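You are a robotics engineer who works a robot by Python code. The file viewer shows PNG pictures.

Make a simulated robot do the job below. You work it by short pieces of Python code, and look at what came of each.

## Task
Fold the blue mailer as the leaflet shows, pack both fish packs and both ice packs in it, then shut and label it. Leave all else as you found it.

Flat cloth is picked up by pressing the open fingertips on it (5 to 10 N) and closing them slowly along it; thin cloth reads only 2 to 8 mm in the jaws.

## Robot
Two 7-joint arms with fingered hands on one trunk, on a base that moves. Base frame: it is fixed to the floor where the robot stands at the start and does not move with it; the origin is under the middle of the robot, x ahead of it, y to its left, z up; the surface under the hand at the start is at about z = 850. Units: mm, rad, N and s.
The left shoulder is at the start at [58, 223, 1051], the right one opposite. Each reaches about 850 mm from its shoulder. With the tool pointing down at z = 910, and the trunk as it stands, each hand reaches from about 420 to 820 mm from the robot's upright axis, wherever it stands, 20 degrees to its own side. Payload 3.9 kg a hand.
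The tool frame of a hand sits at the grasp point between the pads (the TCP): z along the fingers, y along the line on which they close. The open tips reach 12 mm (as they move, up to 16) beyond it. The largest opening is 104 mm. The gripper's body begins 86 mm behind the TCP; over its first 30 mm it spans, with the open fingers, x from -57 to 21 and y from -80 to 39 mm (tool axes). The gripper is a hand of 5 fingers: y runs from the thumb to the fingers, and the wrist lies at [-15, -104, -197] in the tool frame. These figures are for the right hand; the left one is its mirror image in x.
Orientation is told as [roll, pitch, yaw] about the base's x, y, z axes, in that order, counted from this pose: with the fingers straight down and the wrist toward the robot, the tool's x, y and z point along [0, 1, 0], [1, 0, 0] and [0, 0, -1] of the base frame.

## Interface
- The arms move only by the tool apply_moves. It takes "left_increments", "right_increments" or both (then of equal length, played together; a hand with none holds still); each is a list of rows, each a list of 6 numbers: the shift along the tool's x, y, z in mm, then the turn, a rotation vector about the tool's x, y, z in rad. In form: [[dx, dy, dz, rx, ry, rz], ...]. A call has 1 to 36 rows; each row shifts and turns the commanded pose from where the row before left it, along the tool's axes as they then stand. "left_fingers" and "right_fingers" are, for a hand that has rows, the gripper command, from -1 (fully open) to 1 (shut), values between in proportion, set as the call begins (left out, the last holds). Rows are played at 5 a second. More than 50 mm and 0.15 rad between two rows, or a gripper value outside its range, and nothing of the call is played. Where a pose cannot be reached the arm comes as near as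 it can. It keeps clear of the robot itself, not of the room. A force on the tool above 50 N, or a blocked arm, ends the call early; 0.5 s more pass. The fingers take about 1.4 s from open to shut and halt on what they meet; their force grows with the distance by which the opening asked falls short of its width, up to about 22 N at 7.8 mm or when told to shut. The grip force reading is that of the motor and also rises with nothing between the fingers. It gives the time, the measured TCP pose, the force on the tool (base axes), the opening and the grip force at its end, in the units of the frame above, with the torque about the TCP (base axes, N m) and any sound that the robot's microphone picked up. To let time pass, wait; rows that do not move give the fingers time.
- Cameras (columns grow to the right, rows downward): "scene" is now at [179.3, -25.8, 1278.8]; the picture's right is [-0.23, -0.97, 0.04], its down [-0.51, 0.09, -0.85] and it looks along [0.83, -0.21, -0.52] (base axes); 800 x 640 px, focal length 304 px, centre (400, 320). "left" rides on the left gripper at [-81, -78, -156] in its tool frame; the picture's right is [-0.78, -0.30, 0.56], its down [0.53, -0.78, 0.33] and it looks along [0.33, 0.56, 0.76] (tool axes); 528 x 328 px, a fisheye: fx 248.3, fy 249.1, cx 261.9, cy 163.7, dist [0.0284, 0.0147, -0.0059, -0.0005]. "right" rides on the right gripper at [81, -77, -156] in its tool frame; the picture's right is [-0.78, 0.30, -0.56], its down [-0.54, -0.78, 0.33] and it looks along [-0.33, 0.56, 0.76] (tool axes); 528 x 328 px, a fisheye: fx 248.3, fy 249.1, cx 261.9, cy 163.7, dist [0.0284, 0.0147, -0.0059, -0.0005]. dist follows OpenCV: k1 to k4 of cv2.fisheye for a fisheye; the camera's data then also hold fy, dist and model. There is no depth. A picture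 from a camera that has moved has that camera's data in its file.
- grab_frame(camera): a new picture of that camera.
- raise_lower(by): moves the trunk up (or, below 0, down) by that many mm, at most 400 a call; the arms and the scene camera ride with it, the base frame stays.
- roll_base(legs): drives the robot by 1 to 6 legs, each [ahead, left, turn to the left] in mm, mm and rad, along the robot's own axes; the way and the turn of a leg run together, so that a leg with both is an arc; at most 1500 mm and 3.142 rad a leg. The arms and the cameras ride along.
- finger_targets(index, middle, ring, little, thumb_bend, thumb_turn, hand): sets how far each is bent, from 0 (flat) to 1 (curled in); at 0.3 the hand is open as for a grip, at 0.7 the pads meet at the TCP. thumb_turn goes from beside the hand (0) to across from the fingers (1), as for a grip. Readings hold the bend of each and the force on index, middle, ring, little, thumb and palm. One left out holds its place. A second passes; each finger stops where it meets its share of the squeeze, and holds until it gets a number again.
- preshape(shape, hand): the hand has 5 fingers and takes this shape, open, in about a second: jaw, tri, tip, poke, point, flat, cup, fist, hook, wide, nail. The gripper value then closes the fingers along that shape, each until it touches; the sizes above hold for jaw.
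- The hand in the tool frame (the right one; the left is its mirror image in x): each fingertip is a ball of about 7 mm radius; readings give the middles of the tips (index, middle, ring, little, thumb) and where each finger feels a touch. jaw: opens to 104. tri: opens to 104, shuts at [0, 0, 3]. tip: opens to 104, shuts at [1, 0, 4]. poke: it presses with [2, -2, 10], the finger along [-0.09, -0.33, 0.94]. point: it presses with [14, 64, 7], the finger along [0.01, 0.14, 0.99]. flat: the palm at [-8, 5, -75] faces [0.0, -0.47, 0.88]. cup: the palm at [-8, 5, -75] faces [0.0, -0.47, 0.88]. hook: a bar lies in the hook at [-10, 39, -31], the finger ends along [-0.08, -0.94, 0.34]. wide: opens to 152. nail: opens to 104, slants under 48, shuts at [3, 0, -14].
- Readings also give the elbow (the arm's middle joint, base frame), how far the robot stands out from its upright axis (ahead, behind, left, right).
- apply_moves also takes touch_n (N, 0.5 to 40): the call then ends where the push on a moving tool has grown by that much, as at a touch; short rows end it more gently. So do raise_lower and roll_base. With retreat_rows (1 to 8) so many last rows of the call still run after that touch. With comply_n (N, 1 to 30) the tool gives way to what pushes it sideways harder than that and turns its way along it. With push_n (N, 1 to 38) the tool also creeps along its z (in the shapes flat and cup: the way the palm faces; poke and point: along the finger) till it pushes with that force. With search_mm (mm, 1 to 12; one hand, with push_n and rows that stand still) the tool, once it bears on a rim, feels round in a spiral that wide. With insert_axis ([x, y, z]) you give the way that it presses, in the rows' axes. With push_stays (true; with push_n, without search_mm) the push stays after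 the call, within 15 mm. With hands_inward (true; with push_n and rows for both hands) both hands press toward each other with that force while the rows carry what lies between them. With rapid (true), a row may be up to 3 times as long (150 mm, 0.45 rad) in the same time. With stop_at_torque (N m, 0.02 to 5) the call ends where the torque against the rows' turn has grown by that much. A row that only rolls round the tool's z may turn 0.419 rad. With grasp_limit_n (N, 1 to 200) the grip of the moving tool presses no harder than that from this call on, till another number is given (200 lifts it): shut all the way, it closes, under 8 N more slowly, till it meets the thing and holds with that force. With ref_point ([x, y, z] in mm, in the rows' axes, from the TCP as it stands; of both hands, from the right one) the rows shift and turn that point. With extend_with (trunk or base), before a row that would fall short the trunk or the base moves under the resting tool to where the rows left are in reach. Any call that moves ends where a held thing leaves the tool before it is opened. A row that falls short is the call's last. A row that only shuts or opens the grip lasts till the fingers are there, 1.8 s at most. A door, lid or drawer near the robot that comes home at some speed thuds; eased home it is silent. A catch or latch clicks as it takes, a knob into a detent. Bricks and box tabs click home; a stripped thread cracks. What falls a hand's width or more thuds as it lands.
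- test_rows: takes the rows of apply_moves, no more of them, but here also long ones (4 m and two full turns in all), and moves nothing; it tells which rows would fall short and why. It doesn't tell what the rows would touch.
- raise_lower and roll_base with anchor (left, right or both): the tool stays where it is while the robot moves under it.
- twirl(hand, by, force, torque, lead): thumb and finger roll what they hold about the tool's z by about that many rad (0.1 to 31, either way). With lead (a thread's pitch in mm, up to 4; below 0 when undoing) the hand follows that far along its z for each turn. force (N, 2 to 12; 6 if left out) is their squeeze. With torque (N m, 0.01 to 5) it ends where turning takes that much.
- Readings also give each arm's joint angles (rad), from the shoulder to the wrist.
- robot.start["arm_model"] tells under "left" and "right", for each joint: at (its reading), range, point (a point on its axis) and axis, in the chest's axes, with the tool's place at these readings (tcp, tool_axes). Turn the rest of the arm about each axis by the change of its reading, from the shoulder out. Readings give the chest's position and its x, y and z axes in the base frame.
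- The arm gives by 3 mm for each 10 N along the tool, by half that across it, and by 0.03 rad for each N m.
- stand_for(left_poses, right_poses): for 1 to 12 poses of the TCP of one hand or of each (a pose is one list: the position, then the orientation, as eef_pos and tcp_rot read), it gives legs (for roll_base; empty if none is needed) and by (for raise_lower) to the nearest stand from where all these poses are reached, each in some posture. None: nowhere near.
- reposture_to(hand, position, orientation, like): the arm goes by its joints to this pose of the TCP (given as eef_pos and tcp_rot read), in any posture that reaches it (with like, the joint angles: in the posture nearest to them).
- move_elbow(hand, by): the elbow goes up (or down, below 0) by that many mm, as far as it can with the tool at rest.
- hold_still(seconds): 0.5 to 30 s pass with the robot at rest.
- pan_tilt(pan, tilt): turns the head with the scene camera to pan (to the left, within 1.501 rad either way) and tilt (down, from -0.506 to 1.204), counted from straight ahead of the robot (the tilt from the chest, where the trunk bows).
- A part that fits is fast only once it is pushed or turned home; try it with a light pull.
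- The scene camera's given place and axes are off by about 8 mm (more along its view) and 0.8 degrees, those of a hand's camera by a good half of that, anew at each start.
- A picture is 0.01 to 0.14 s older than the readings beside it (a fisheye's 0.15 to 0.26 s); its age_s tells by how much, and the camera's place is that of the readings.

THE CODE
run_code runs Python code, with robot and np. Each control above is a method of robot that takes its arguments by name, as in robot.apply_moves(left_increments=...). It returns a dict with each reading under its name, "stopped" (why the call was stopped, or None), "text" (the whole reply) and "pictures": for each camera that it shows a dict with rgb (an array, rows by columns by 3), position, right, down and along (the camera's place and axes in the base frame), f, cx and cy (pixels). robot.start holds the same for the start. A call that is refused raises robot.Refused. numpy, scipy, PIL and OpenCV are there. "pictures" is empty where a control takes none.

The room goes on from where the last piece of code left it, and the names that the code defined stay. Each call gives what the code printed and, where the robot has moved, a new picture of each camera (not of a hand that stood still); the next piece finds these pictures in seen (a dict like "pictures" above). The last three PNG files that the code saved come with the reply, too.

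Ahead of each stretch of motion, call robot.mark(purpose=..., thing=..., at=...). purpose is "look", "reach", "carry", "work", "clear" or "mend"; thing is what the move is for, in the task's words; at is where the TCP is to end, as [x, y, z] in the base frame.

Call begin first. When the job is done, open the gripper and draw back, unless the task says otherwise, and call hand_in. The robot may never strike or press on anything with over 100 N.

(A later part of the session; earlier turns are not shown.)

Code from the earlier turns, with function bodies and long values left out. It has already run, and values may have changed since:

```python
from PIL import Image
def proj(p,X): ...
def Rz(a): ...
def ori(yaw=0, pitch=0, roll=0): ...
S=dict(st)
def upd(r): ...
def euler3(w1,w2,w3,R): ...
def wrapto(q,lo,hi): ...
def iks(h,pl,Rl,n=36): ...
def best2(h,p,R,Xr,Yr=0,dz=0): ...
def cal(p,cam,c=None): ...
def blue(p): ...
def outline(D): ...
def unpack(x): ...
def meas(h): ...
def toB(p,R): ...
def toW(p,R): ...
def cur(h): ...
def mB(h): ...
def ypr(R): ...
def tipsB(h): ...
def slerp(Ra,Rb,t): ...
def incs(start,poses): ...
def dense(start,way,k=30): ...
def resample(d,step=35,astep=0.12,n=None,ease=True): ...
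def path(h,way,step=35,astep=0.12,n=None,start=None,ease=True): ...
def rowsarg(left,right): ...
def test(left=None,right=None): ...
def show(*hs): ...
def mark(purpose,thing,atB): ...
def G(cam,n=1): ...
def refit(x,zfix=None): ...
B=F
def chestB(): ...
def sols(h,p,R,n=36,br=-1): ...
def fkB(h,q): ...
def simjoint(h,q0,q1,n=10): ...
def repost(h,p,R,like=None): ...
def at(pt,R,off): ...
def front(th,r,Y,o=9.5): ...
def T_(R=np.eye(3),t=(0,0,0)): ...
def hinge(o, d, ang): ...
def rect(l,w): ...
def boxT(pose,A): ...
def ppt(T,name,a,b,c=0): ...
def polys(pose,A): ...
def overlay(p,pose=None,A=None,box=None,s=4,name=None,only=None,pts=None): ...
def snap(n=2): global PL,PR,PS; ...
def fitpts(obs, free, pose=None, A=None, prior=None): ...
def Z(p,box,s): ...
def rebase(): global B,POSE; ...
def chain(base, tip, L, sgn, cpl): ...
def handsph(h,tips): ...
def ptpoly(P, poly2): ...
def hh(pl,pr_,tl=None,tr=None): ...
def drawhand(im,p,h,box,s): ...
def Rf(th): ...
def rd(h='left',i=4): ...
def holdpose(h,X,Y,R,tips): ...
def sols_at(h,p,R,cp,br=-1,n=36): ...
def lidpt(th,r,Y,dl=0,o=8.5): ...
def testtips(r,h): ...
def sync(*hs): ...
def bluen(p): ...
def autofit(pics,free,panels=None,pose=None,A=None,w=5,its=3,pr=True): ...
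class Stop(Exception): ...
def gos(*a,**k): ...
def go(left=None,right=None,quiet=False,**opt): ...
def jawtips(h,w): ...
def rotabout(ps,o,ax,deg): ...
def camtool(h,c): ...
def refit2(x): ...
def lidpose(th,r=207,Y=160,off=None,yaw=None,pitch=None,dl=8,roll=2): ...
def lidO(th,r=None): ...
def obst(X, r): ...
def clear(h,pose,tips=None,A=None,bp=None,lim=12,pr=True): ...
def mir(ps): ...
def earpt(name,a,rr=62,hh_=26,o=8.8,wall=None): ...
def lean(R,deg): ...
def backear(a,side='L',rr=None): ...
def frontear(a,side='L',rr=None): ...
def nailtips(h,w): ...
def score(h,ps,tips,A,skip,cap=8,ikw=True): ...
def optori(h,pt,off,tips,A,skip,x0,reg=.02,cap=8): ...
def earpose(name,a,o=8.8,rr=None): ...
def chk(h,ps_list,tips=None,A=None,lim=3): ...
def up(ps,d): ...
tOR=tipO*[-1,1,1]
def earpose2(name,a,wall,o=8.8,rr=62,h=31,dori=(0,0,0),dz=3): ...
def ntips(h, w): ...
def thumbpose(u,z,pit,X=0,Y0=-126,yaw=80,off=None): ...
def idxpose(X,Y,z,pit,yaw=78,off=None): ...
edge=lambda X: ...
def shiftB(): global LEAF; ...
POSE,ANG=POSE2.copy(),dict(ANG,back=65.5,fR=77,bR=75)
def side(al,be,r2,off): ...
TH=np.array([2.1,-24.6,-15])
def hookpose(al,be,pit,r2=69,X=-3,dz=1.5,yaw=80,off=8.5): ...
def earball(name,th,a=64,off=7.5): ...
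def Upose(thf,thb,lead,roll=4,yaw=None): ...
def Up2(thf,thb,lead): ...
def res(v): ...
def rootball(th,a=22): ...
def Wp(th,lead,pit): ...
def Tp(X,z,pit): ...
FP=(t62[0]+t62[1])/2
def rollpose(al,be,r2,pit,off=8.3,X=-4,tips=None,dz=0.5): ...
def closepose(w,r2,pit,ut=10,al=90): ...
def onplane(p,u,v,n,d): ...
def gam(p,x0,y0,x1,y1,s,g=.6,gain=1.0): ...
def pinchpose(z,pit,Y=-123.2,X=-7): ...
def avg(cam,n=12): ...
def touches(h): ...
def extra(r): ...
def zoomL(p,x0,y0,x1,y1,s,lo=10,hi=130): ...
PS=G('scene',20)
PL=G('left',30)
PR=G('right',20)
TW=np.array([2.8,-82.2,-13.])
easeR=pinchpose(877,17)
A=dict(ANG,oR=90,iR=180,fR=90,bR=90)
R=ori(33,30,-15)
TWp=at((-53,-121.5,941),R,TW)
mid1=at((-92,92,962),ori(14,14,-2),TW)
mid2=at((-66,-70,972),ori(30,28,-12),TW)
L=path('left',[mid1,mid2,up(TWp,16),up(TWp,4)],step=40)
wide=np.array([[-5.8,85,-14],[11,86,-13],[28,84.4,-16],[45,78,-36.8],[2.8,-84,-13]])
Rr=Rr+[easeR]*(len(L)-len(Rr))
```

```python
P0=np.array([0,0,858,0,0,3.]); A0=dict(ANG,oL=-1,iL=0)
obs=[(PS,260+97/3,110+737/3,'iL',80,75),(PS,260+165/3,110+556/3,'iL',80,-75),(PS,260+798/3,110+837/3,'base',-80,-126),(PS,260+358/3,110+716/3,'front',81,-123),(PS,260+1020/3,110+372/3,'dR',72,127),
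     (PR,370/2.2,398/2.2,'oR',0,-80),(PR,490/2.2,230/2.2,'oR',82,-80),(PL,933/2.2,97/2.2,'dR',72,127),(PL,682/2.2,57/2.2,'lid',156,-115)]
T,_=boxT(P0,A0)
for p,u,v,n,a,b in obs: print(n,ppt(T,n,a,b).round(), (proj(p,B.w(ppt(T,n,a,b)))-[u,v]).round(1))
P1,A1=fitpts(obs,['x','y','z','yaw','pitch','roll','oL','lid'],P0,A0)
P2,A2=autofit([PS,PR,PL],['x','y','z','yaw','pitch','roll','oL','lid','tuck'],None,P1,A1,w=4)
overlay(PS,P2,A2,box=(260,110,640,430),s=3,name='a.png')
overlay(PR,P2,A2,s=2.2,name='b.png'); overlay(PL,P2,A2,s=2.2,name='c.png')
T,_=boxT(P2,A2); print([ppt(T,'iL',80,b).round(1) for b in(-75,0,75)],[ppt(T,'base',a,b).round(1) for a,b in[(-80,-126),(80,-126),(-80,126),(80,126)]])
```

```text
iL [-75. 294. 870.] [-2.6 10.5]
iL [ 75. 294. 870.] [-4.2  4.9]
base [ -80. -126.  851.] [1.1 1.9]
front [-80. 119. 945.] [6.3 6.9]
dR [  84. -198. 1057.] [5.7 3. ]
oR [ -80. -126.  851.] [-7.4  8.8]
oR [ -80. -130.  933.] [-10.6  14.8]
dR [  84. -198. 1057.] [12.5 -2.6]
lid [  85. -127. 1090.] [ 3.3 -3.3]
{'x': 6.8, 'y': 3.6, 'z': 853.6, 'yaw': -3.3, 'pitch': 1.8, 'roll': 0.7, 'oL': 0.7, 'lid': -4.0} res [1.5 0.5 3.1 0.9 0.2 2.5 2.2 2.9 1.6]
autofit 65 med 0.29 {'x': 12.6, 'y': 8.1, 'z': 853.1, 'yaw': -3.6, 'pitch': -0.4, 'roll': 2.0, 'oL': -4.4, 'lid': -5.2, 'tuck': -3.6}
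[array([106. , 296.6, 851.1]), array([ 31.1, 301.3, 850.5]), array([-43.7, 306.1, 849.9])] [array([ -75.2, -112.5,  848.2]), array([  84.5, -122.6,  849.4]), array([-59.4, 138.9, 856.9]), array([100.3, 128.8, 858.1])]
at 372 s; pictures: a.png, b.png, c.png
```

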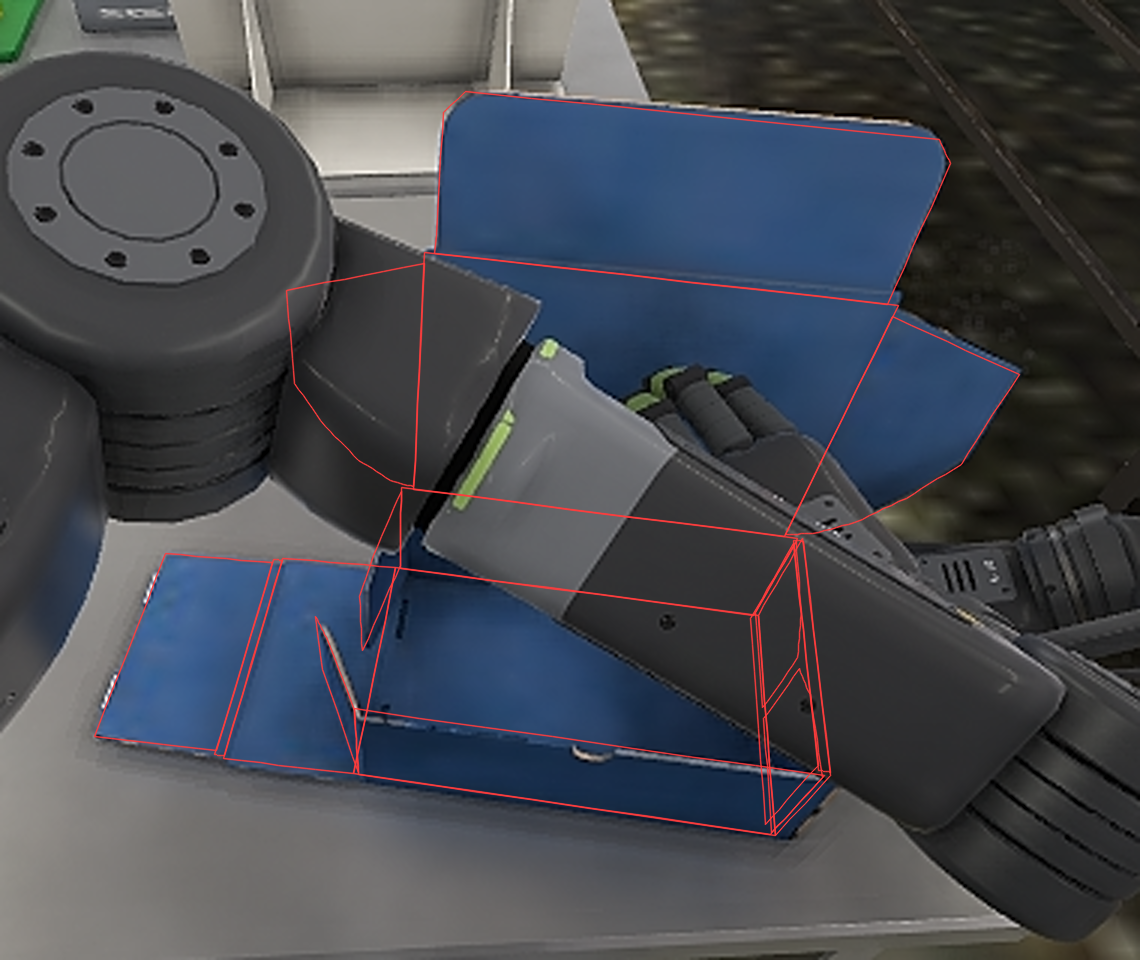

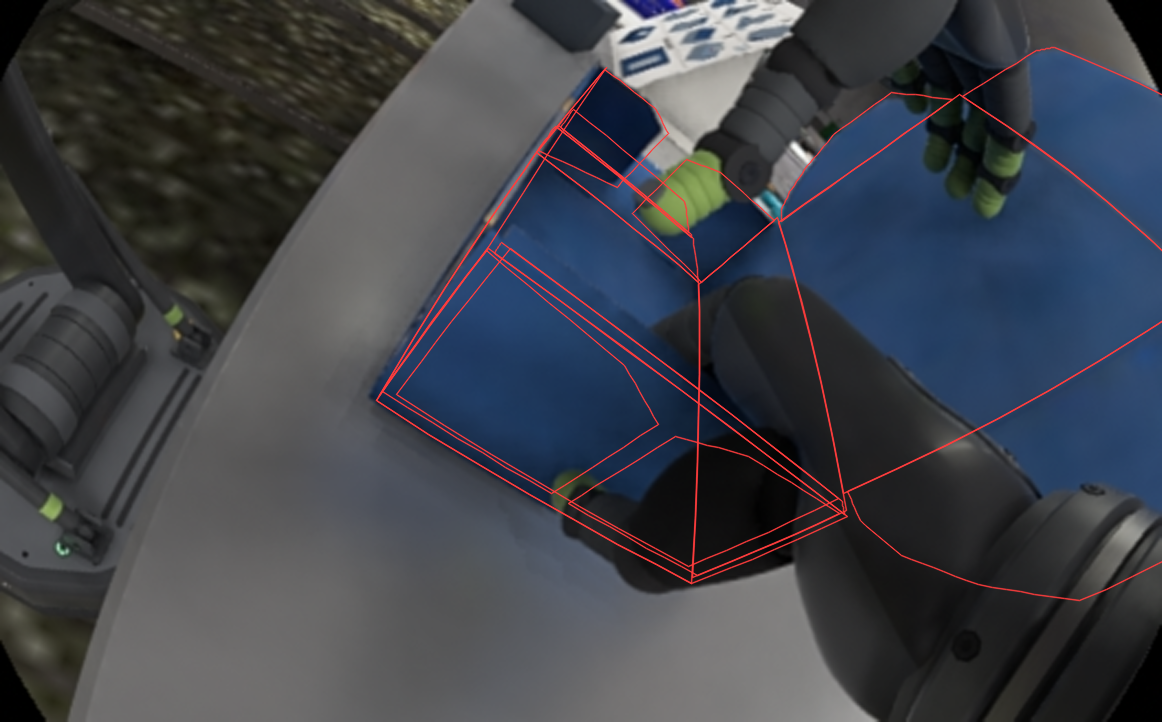

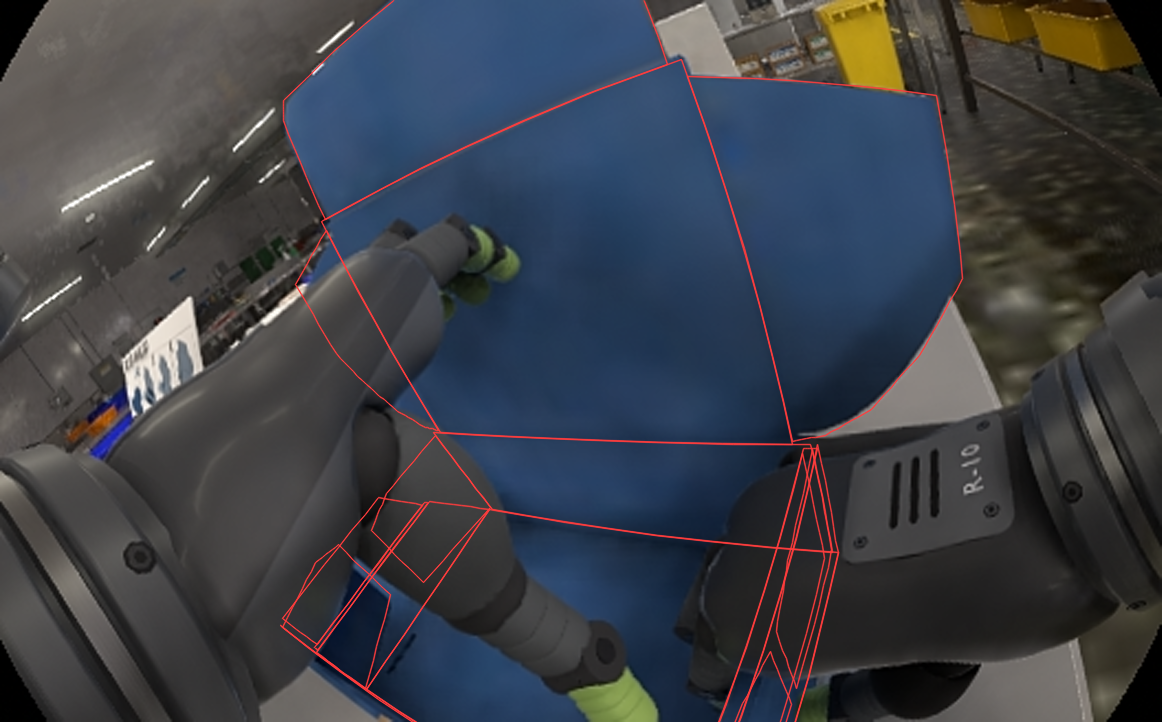

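```python
obs2=obs+[(PS,260+357/3,110+773/3,'base',-80,126),(PS,260+323/3,110+626/3,'fL',76,64),(PR,662/2.2,130/2.2,'fL',76,64),(PR,605/2.2,68/2.2,'front',81,-123)]
obs2=[o for o in obs2]
P1,A1=fitpts(obs2,['x','y','z','yaw','pitch','roll','lid','fL'],P0,dict(A0,oL=-.5))
T,_=boxT(P1,A1); print([ppt(T,'iL',80,b).round(1) for b in(-75,0,75)],[ppt(T,'base',a,b).round(1) for a,b in[(-80,-126),(80,-126),(-80,126),(80,126)]])
NT=ntips('left',34); print(NT, TH)
def Lhook(al,be,pit,r2=66,X=-3,yaw=80): return mir(hookpose(al,be,pit,r2=r2,X=X,yaw=yaw))
for yaw in (80,70,60):
  for (u,z) in [(195,880),(152,885)]:
    ps=mir(thumbpose(u,z,36,X=5,yaw=yaw)); print(yaw,u,z,ps[0].round(),ypr(ps[1]).round(),[ (round(m,2),e.round()) for m,q,e in sols('left',*ps)[:1]],end=''); clear('left',ps,tips=NT,lim=25,A=dict(ANG,oL=15))
print(chestB()[0].round())
```

```text
{'x': 7.6, 'y': 4.1, 'z': 853.6, 'yaw': -3.5, 'pitch': 1.5, 'roll': 0.8, 'lid': -4.3, 'fL': 60.9} res [1.1 0.9 3.7 1.3 0.1 1.9 2.3 2.9 1.3 2.7 1.5 1.6 1.4]
[array([100.5, 293. , 854.4]), array([ 25.7, 297.6, 856.4]), array([-49.1, 302.2, 858.4])] [array([ -79.9, -116.7,  853.9]), array([  79.7, -126.5,  849.6]), array([-64.4, 134.8, 857.6]), array([ 95.2, 125. , 853.3])]
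[[ -0.5   24.74 -14.  ]
 [  8.9   -3.1  -45.9 ]
 [ 25.1   -6.5  -53.  ]
 [ 36.5   -8.9  -56.6 ]
 [  0.   -24.74 -14.  ]] [  2.1 -24.6 -15. ]
80 195 880 [ 11. 293. 882.] [-78.  35.  -7.] [(np.float64(0.67), array([-291.,  545.,  978.]))]   left iL/index3:6, leaflet/wrist:8, table/thumb2:9, table/thumb3:9, iL/middle2:12, iL/middle1:15, iL/middle3:15, iL/ring1:15, iL/ring2:15
80 152 885 [ 11. 250. 887.] [-78.  35.  -7.] [(np.float64(0.68), array([-281.,  543.,  981.]))]   left iL/thumb3:-2, iL/thumb2:6, iL/ring2:13, iL/ring3:13, table/thumb2:14, table/thumb3:14, iL/thenar:14, iL/middle2:15, iL/middle3:15
70 195 880 [ 15. 294. 881.] [-66.  34. -14.] [(np.float64(0.7), array([-304.,  550.,  978.]))]   left iL/index3:4, table/thumb2:9, table/thumb3:9, iL/middle2:12, iL/middle1:12, iL/ring1:15, iL/ring2:15, iL/middle3:16, iL/index2:18
70 152 885 [ 15. 251. 886.] [-66.  34. -14.] [(np.float64(0.72), array([-293.,  548.,  981.]))]   left iL/thumb3:-2, iL/thumb2:6, iL/ring2:8, iL/ring3:8, iL/little2:11, iL/little3:11, iL/middle2:13, iL/middle3:13, iL/thenar:14
60 195 880 [ 19. 296. 880.] [-54.  31. -20.] [(np.float64(0.76), array([-316.,  554.,  979.]))]   left iL/index3:1, table/thumb2:10, table/thumb3:10, iL/middle1:11, iL/middle2:11, iL/index2:14, iL/ring1:16, iL/ring2:16, printer/wrist:17
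60 152 885 [ 19. 253. 885.] [-54.  31. -20.] [(np.float64(0.78), array([-304.,  553.,  983.]))]   left iL/thumb3:-2, iL/ring2:4, iL/ring3:4, iL/thumb2:4, iL/little2:7, iL/little3:7, iL/middle2:10, iL/middle3:10, iL/little1:14
[-411.   67. 1166.]
at 372 s; pictures: none, as the robot has not moved
```

```python
NT=ntips('left',44); TH44=np.array([2.,-30,-14.5]); NT[4]=[-2,-30,-14.5]
def Lthumb(Y,z,pit,X=-8,yaw=72): return mir(thumbpose(Y-126,z,pit,X=X,yaw=yaw,off=TH44))
pre=Lthumb(345,935,32)
tiltR=rotabout(pinchpose(874,23,Y=-122),(0,-125,850),(1,0,0),8)
Pt=np.array([7.6,3,850.6+17.5,-2,0,8.]); At=dict(ANG,oL=-1,lid=-4)
L=path('left',[(np.array([-10,40,1030.]),ori(5,28,-12)),(np.array([-15,200,1020.]),ori(-38,30,-12)),pre],step=42,astep=.13)
for i,l in enumerate(L):
    o=clear('left',l,tips=ntips('left',104 if i<3 else 44),A=At,bp=Pt,lim=15,pr=False)
    if o: print(i,{k:round(v) for k,v in o.items()})
n=len(L); c=cur('right'); Rr=[c]*(n-7)+path('right',[tiltR],n=7)
print(n,pre[0].round(),ypr(pre[1]).round(),tiltR[0].round(),ypr(tiltR[1]).round())
clear('left',pre,tips=NT,A=At,bp=Pt,lim=40)
t=test(left=L,right=Rr)
def ok(t): return 'every row is in reach' in t['text']
if ok(t):
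    mark('reach','left side panel of the mailer',pre[0])
    r=upd(robot.preshape(shape='nail',hand='left')); print(r['stopped']); extra(r)
    r=go(left=L,right=Rr,left_fingers=1-44/52); touches('right'); print(B.l(np.array(S['left_elbow'])).round(), tipsB('left').round(1))
    snap(10)
```

```text
15 [  3. 314. 937.] [-69.  30. -11.] [  -7. -127.  876.] [88. 31.  1.]
   left 
left hand would fall short: row 7, 8, 9, 10 (row 7: joint 4 at its end (1 is at the shoulder); short by 10.0 mm and 0.035 rad; another posture of the arm reaches the last pose; with extend_with the robot looks for a place from which the rows are in reach)
left fingertips at the last pose, as now bent (base frame): [[712.0, -137.0, 991.0], [729.0, -141.0, 988.0], [746.0, -142.0, 989.0], [768.0, -130.0, 1001.0], [728.0, 6.0, 907.0]]
right fingertips at the last pose, as now bent (base frame): [[525.0, -454.0, 881.0], [540.0, -461.0, 881.0], [555.0, -470.0, 883.0], [569.0, -475.0, 899.0], [521.0, -473.0, 872.0]]
at 372 s; pictures: scene
```

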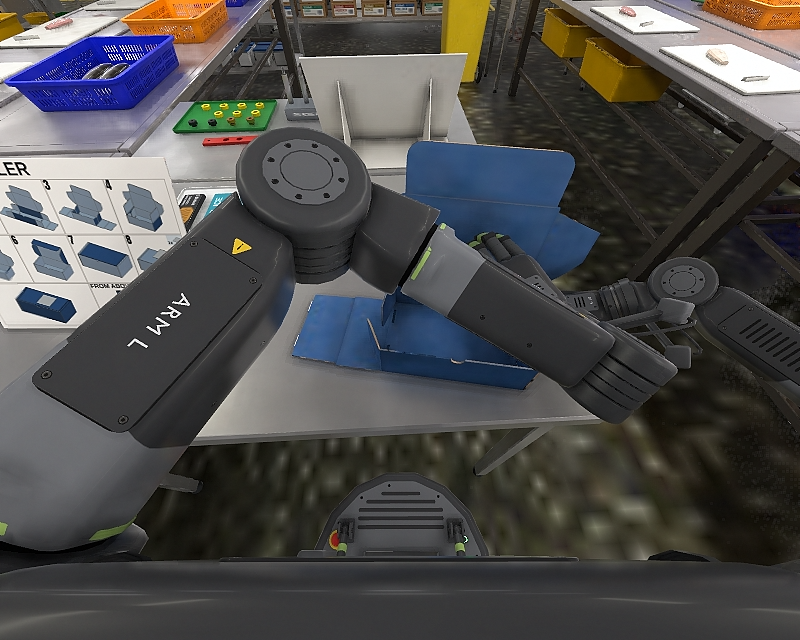

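```python
L=path('left',[(np.array([0,10,1015.]),ori(-12,16,-10)),(np.array([5,130,1015.]),ori(-60,15,-8)),(np.array([5,260,985.]),ori(-69,24,-10)),pre],step=42,astep=.135)
for i,l in enumerate(L):
    o=clear('left',l,tips=ntips('left',104 if i<3 else 44),A=At,bp=Pt,lim=12,pr=False)
    if o: print(i,{k:round(v) for k,v in o.items()})
n=len(L); c=cur('right'); Rr=[c]*(n-7)+path('right',[tiltR],n=7); print(n,[hh(l,c,tl=ntips('left',104))[0] for l in L[:5]])
t=test(left=L,right=Rr)
if ok(t):
    mark('reach','left side panel of the mailer',pre[0])
    r=upd(robot.preshape(shape='nail',hand='left')); print(r['stopped']); extra(r)
    r=go(left=L,right=Rr,left_fingers=1-44/52); touches('right'); print(B.l(np.array(S['left_elbow'])).round(), tipsB('left').round(1))
    snap(10)
```

```text
18 [12, 33, 54, 75, 95]
every row is in reach
left fingertips at the last pose, as now bent (base frame): [[712.0, -137.0, 991.0], [729.0, -141.0, 988.0], [746.0, -142.0, 989.0], [768.0, -130.0, 1001.0], [728.0, 6.0, 907.0]]
right fingertips at the last pose, as now bent (base frame): [[525.0, -454.0, 881.0], [540.0, -461.0, 881.0], [555.0, -470.0, 883.0], [569.0, -475.0, 899.0], [521.0, -473.0, 872.0]]
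None
t 378.3 stopped: None
left pos [  3.2 312.1 934.5] ypr [-69.   30.4 -11.2] err [ 0.1 -1.5 -3. ] 0.2 F [0.  0.7 1.2] w 43.5 ff [0.7, 0.0, 0.1, 0.1, 0.0, 0.1] q [ 1.28  1.22 -1.5   1.71  2.69 -0.91 -1.4 ]
right pos [  -7.3 -126.2  876.9] ypr [87.7 30.8  1.2] err [-0.2  1.2  0.4] 0.2 F [0.5 0.3 0. ] w 15.3 ff [5.3, 0.9, 0.8, 0.2, 7.5, 0.0] q [ 0.35  1.16 -0.53  1.77  2.33 -1.07 -1.46]
   i [ -12.8 -116.8  879.8]   m [   2.9 -117.8  880.6]   r [  20.4 -120.3  882.8]   T [  -7.6 -125.8  874.6]
[-291.  608. 1119.] [[ 10.8 295.9 961.1]
 [ 10.5 342.3 971.2]
 [ 24.8 353.8 973. ]
 [ 36.8 360.2 976.4]
 [ -7.1 344.9 933.4]]
at 378 s; pictures: scene, right, left
```

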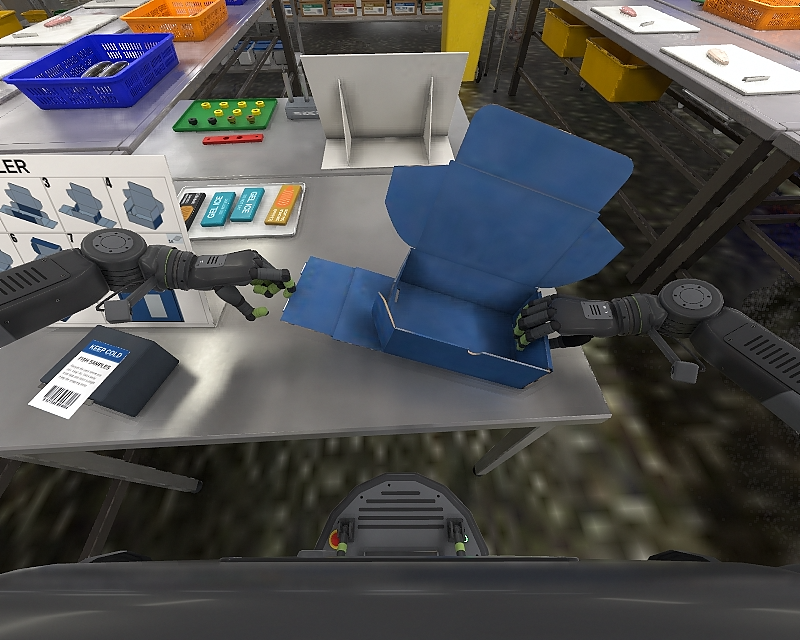

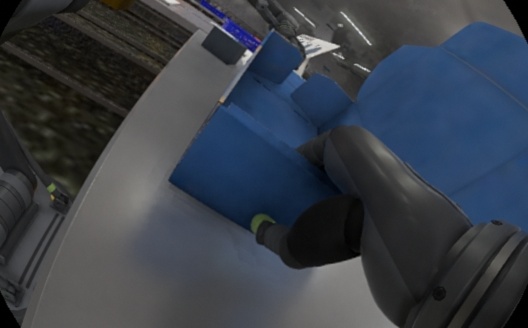

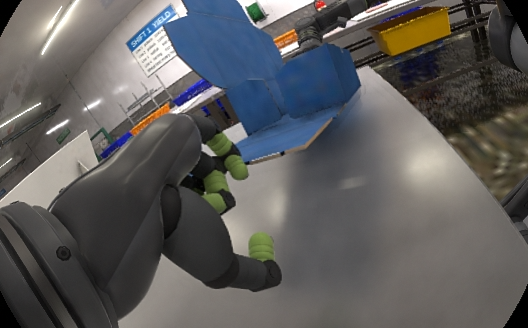

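```python
PS=G('scene',30); PSa=PS; PLa=PL
Pt=np.array([7.6,0,850.6+33,-3.5,1.5,14.8])
P2,A2=autofit([PS,PR,PL],['x','y','z','yaw','pitch','roll','oL','lid','tuck'],None,Pt,dict(ANG,oL=-1,lid=-4,tuck=-3),w=8,its=5)
overlay(PS,P2,A2,box=(240,90,660,420),s=3,name='a.png')
overlay(PL,P2,A2,box=(150,0,400,280),s=4,name='b.png')
Image.fromarray(gam(PS,160,160,330,260,7,.9)).save('c.png')
T,_=boxT(P2,A2); print([ppt(T,'iL',80,b).round(1) for b in(-75,0,75)],[ppt(T,'base',a,b).round(1) for a,b in[(-80,-126),(80,-126),(-80,126),(80,126)]]); touches('left')
```

```text
autofit 176 med 0.39 {'x': 9.7, 'y': 3.2, 'z': 886.2, 'yaw': -4.2, 'pitch': 0.4, 'roll': 15.1, 'oL': 0.9, 'lid': -7.8, 'tuck': 3.4}
[array([105.8, 280.1, 964.7]), array([ 31.1, 285.6, 965.2]), array([-43.7, 291.1, 965.7])] [array([ -79.2, -112.2,  854.1]), array([  80.4, -124. ,  852.9]), array([-60.9, 130.4, 919.5]), array([ 98.7, 118.7, 918.4])]
   i [ 12.7 287.6 963.2]
at 378 s; pictures: a.png, b.png, c.png
```

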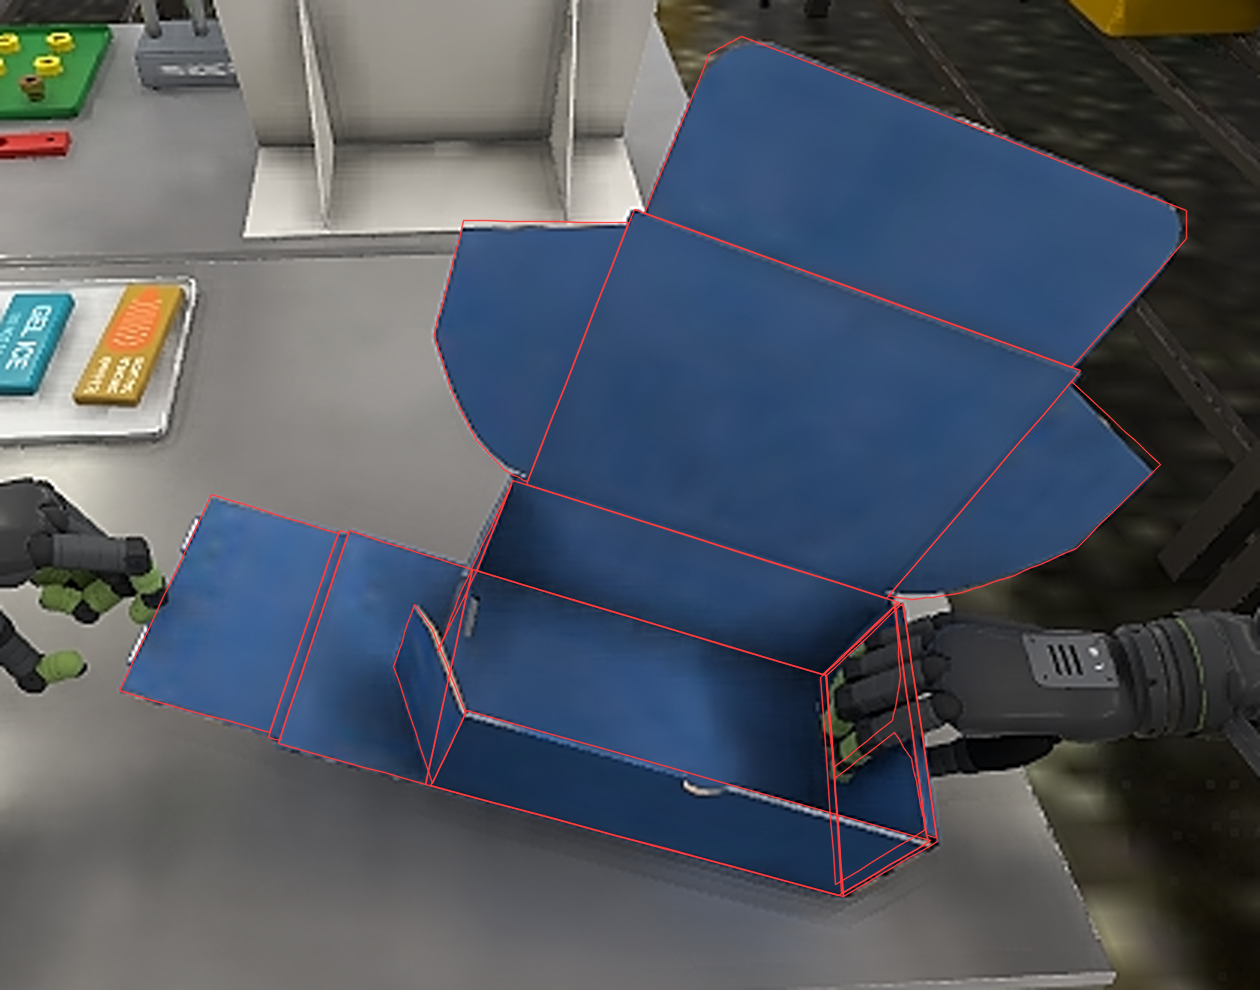

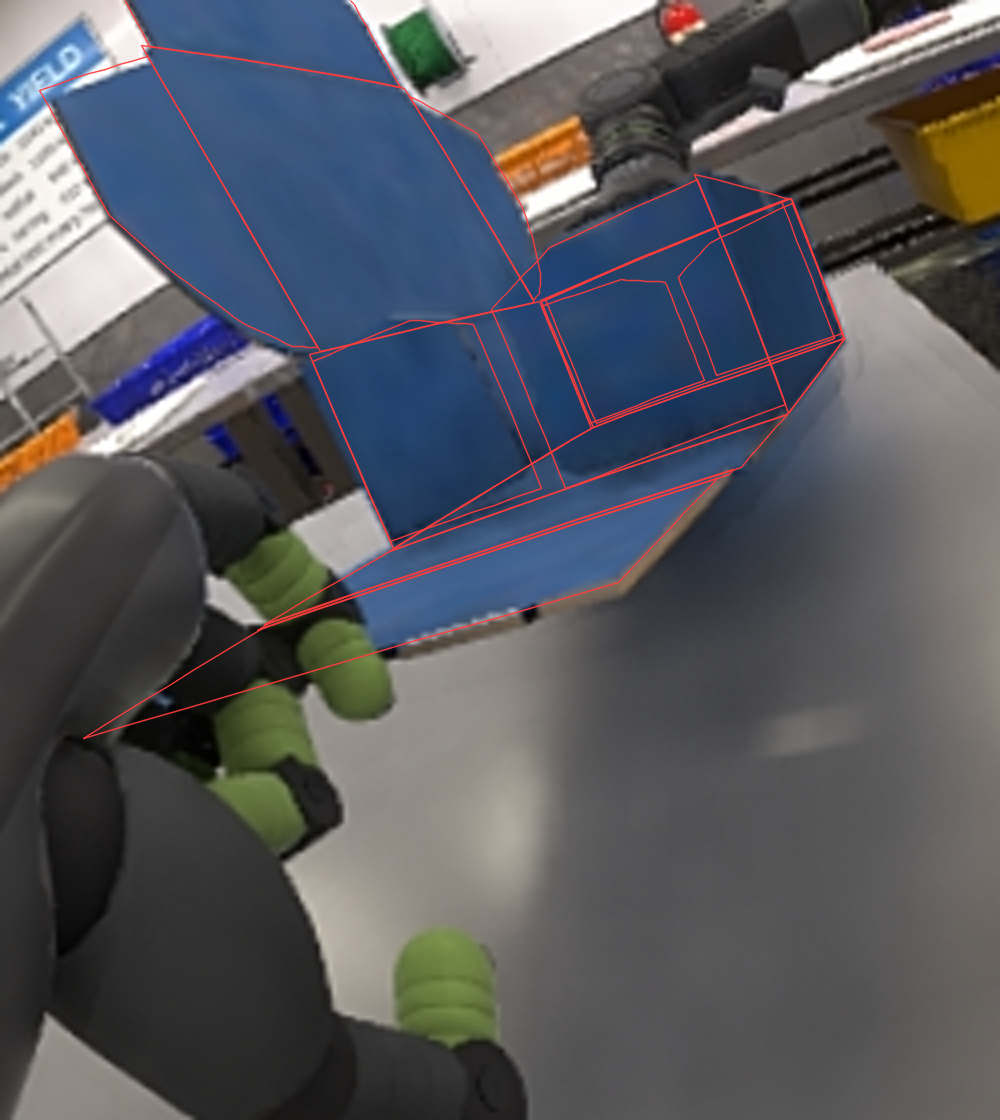

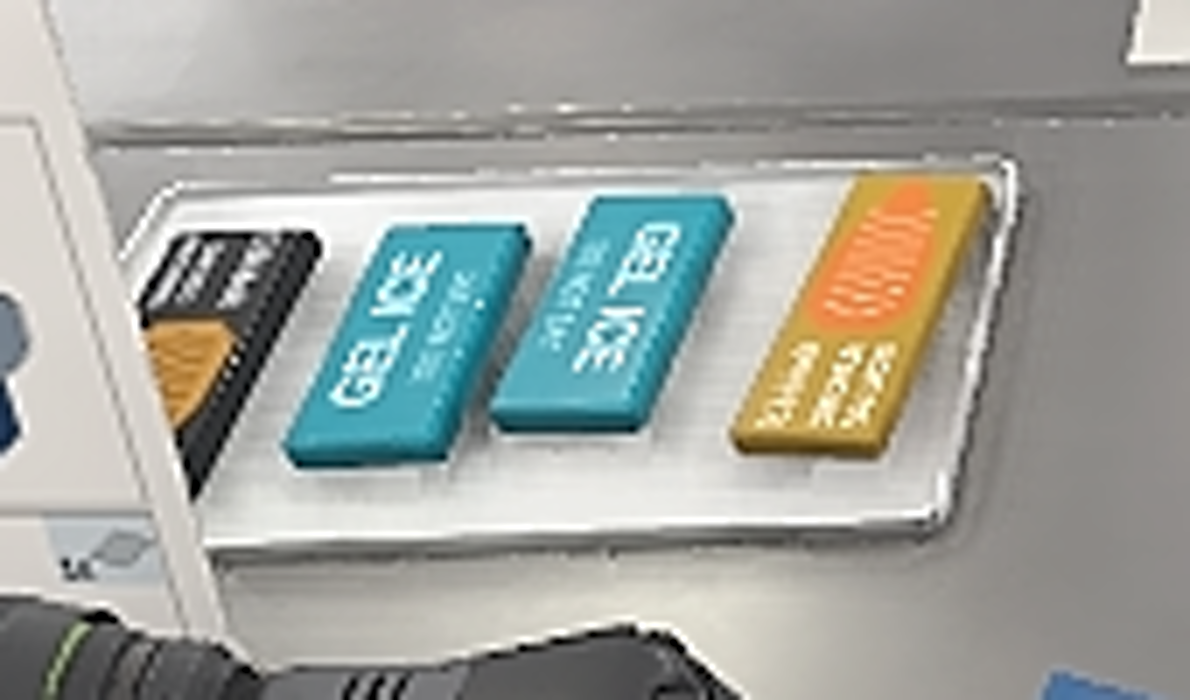

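```python
Pt=P2.copy(); At=dict(A2); ANG.update(lid=-6,tuck=0)
def hookL(pose,al,be,r2,pit,off=8.7,b=18,yaw=72):
    T,_=boxT(pose,dict(ANG,oL=al,iL=be)); M=T['iL']; p=M[:3,:3]@np.array([r2,b,-off])+M[:3,3]
    return Lthumb(p[1],p[2],pit,X=p[0],yaw=yaw)
h0=hookL(Pt,1,0,64,32,off=11); print((h0[0]+h0[1]@NT[4]).round(1))
w1=Lthumb(350,950,32,X=-2); w2=Lthumb(332,956,32,X=2); w3=Lthumb(295,954,32,X=8)
L=path('left',[w1,w2,w3,h0],step=18)
for i,l in enumerate(L):
    o=clear('left',l,tips=NT,A=At,bp=Pt,lim=7,pr=False); print(i,(l[0]+l[1]@NT[4]).round(),{k:round(v) for k,v in o.items()})
t=test(left=L)
if ok(t):
    mark('reach','left side panel of the mailer',h0[0])
    r=go(left=L); touches('left'); print(tipsB('left')[[0,4]].round(1)); snap(8)
    Image.fromarray(gam(PL,130,60,400,300,4,.8)).save('a.png')
```

```text
[ 12.1 274.6 950.6]
0 [ -5. 347. 942.] {('iL', 'index3'): 5}
1 [ -1. 344. 952.] {}
2 [  3. 329. 956.] {}
3 [  5. 313. 955.] {}
4 [  8. 298. 954.] {('iL', 'thumb3'): 5}
5 [ 11. 282. 952.] {('iL', 'thumb3'): 2}
6 [ 12. 275. 951.] {('iL', 'thumb2'): 3, ('iL', 'thumb3'): 1}
every row is in reach
left fingertips at the last pose, as now bent (base frame): [[709.0, -164.0, 979.0], [728.0, -121.0, 988.0], [746.0, -118.0, 991.0], [759.0, -116.0, 994.0], [713.0, -113.0, 950.0]]
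t 380.3 stopped: None
left pos [ 22.8 243.3 951.4] ypr [-69.   30.4 -11.1] err [-0.4  0.1 -1.7] 0.2 F [ 0.6 -0.3 -0.2] w 42.6 ff [0.1, 0.0, 0.0, 0.0, 0.0, 0.0] q [ 1.26  1.08 -1.43  1.76  2.54 -0.78 -1.2 ]
   i [ 32.3 218.8 980.1]
[[ 31.  226.4 977.1]
 [ 12.5 276.1 950.3]]
at 380 s; pictures: scene, left, a.png
```

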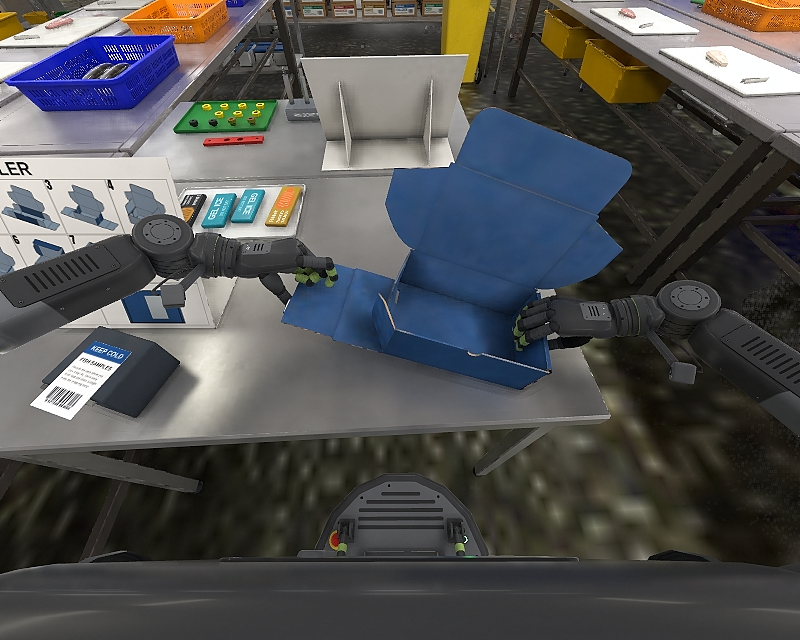

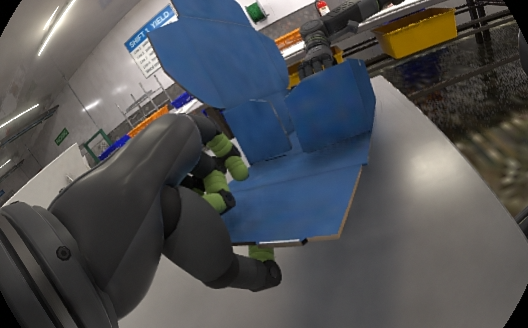

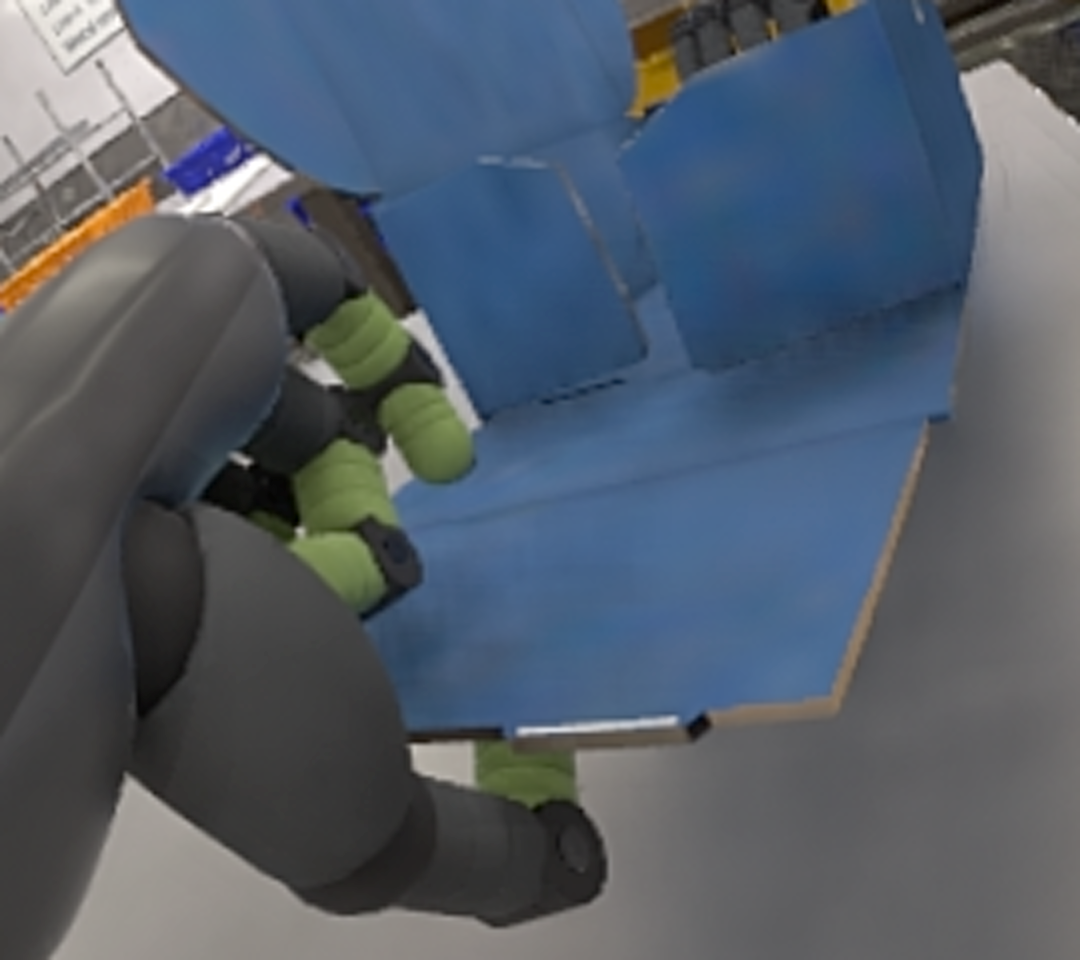

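```python
edge=np.array([0.6,-118.1]); yw=-4.2
def poseT(tau): 
    d=Rz(np.radians(yw))[:2,:2]@np.array([0,126*np.cos(np.radians(tau))]); return np.array([edge[0]+d[0],edge[1]+d[1],851+min(tau,15)/15*2.4+126*np.sin(np.radians(tau)),yw,0,tau])
c=cur('right')
def Rpose(tau,dz=0): return up(rotabout(c,(0,-118.5,851.5),(1,0,0),tau-15),dz)
sch=[(15,3,2,64,32),(12.5,10,7,64,32),(8.5,20,15,64,32),(4,32,24,63,32),(0,44,30,62,31),(0,55,30,61,30),(0,66,30,60,28),(0,76,30,59,26),(0,84,30,58,25),(0,88,30,58,24)]
L=[hookL(poseT(ta),al,be,r2,pit) for ta,al,be,r2,pit in sch]
Rr=[Rpose(15),Rpose(12.5,-1),Rpose(8.5,-2),Rpose(4,-3),Rpose(-1,-5)]+[rotabout(Rpose(0,-6),Rpose(0,-6)[0],(1,0,0),-4)]*5
for (ta,al,be,r2,pit),l in zip(sch,L):
    o=clear('left',l,tips=NT,A=dict(ANG,oL=al,iL=be,fL=max(61,al)),bp=poseT(ta),lim=5,pr=False); print(al,(l[0]+l[1]@NT[4]).round(),{k:round(v) for k,v in o.items()})
print(Rr[-1][0].round(),ypr(Rr[-1][1]).round())
t=test(left=L,right=Rr)
if ok(t):
    mark('work','left side wall of the mailer',L[-1][0])
    r=go(left=L[:6],right=Rr[:6],right_fingers=1,grasp_limit_n=200); touches('left'); touches('right'); snap(8)
    P2,A2=autofit([PS,PR,PL],['x','y','z','yaw','pitch','roll','oL','iL','lid'],None,poseT(1),dict(ANG,oL=55,iL=30),w=8,its=5)
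    overlay(PS,P2,A2,box=(240,90,660,420),s=3,name='a.png'); overlay(PL,P2,A2,s=2.2,name='b.png')
```

```text
3 [ 11. 272. 960.] {('iL', 'thumb2'): 3, ('iL', 'thumb3'): -1}
10 [ 11. 269. 965.] {('iL', 'thumb3'): -1}
20 [ 10. 261. 970.] {('iL', 'thumb3'): -1}
32 [  9. 243. 972.] {('iL', 'ring2'): 2, ('iL', 'ring3'): 2, ('iL', 'thumb3'): -1}
44 [  8. 222. 970.] {('iL', 'ring2'): 0, ('iL', 'ring3'): 0, ('iL', 'thumb3'): -1}
55 [  6. 197. 984.] {('iL', 'middle2'): 4, ('iL', 'middle3'): 4, ('iL', 'ring2'): 1, ('iL', 'ring3'): 1, ('iL', 'thumb3'): -1}
66 [  4. 171. 992.] {('iL', 'middle2'): 2, ('iL', 'middle3'): 2, ('iL', 'ring2'): 2, ('iL', 'ring3'): 2, ('iL', 'thumb3'): -1}
76 [  2. 146. 996.] {('iL', 'middle2'): 2, ('iL', 'middle3'): 2, ('iL', 'ring2'): 3, ('iL', 'ring3'): 5, ('iL', 'thumb3'): -1}
84 [  1. 127. 995.] {('iL', 'middle2'): 2, ('iL', 'middle3'): 2, ('iL', 'ring2'): 5, ('iL', 'thumb3'): -1}
88 [ -0. 117. 994.] {('iL', 'middle2'): 2, ('iL', 'middle3'): 2, ('iL', 'thumb3'): -1}
[ -13. -127.  872.] [88. 12.  0.]
every row is in reach
left fingertips at the last pose, as now bent (base frame): [[629.0, -306.0, 1015.0], [648.0, -264.0, 1032.0], [665.0, -261.0, 1036.0], [678.0, -259.0, 1040.0], [635.0, -251.0, 994.0]]
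right fingertips at the last pose, as now bent (base frame): [[521.0, -450.0, 872.0], [536.0, -457.0, 872.0], [551.0, -466.0, 876.0], [566.0, -467.0, 888.0], [516.0, -470.0, 870.0]]
t 382.0 stopped: None
left pos [ 18.5 175.6 987.3] ypr [-70.7  27.4  -8.8] err [1.6 9.6 2.1] 1.6 F [-0.4 23.1  6.3] w 47.1 ff [0.1, 0.1, 0.0, 10.6, 28.9, 0.0] q [ 1.49  0.98 -1.55  1.91  2.35 -0.63 -0.86]
right pos [ -10.8 -129.3  876.7] ypr [87.6 11.9  0.1] err [ 2.2 -2.7  4.8] 0.5 F [  2.1 -18.   10.7] w 13.7 ff [7.9, 1.5, 0.1, 0.0, 24.3, 0.0] q [ 0.56  1.21 -0.65  1.94  1.96 -1.07 -1.06]
   l [  51.5  220.6 1026.5]   T [  7.6 206.  980.5]
   i [ -16.5 -123.8  875.2]   m [   0.5 -125.9  877.1]   T [ -10.9 -133.4  873.9]
autofit 110 med 0.35 {'x': 4.5, 'y': -13.5, 'z': 870.8, 'yaw': -5.5, 'pitch': -0.8, 'roll': -2.9, 'oL': 43.9, 'iL': 28.4, 'lid': -14.7}
at 382 s; pictures: scene, right, left, a.png, b.png
```

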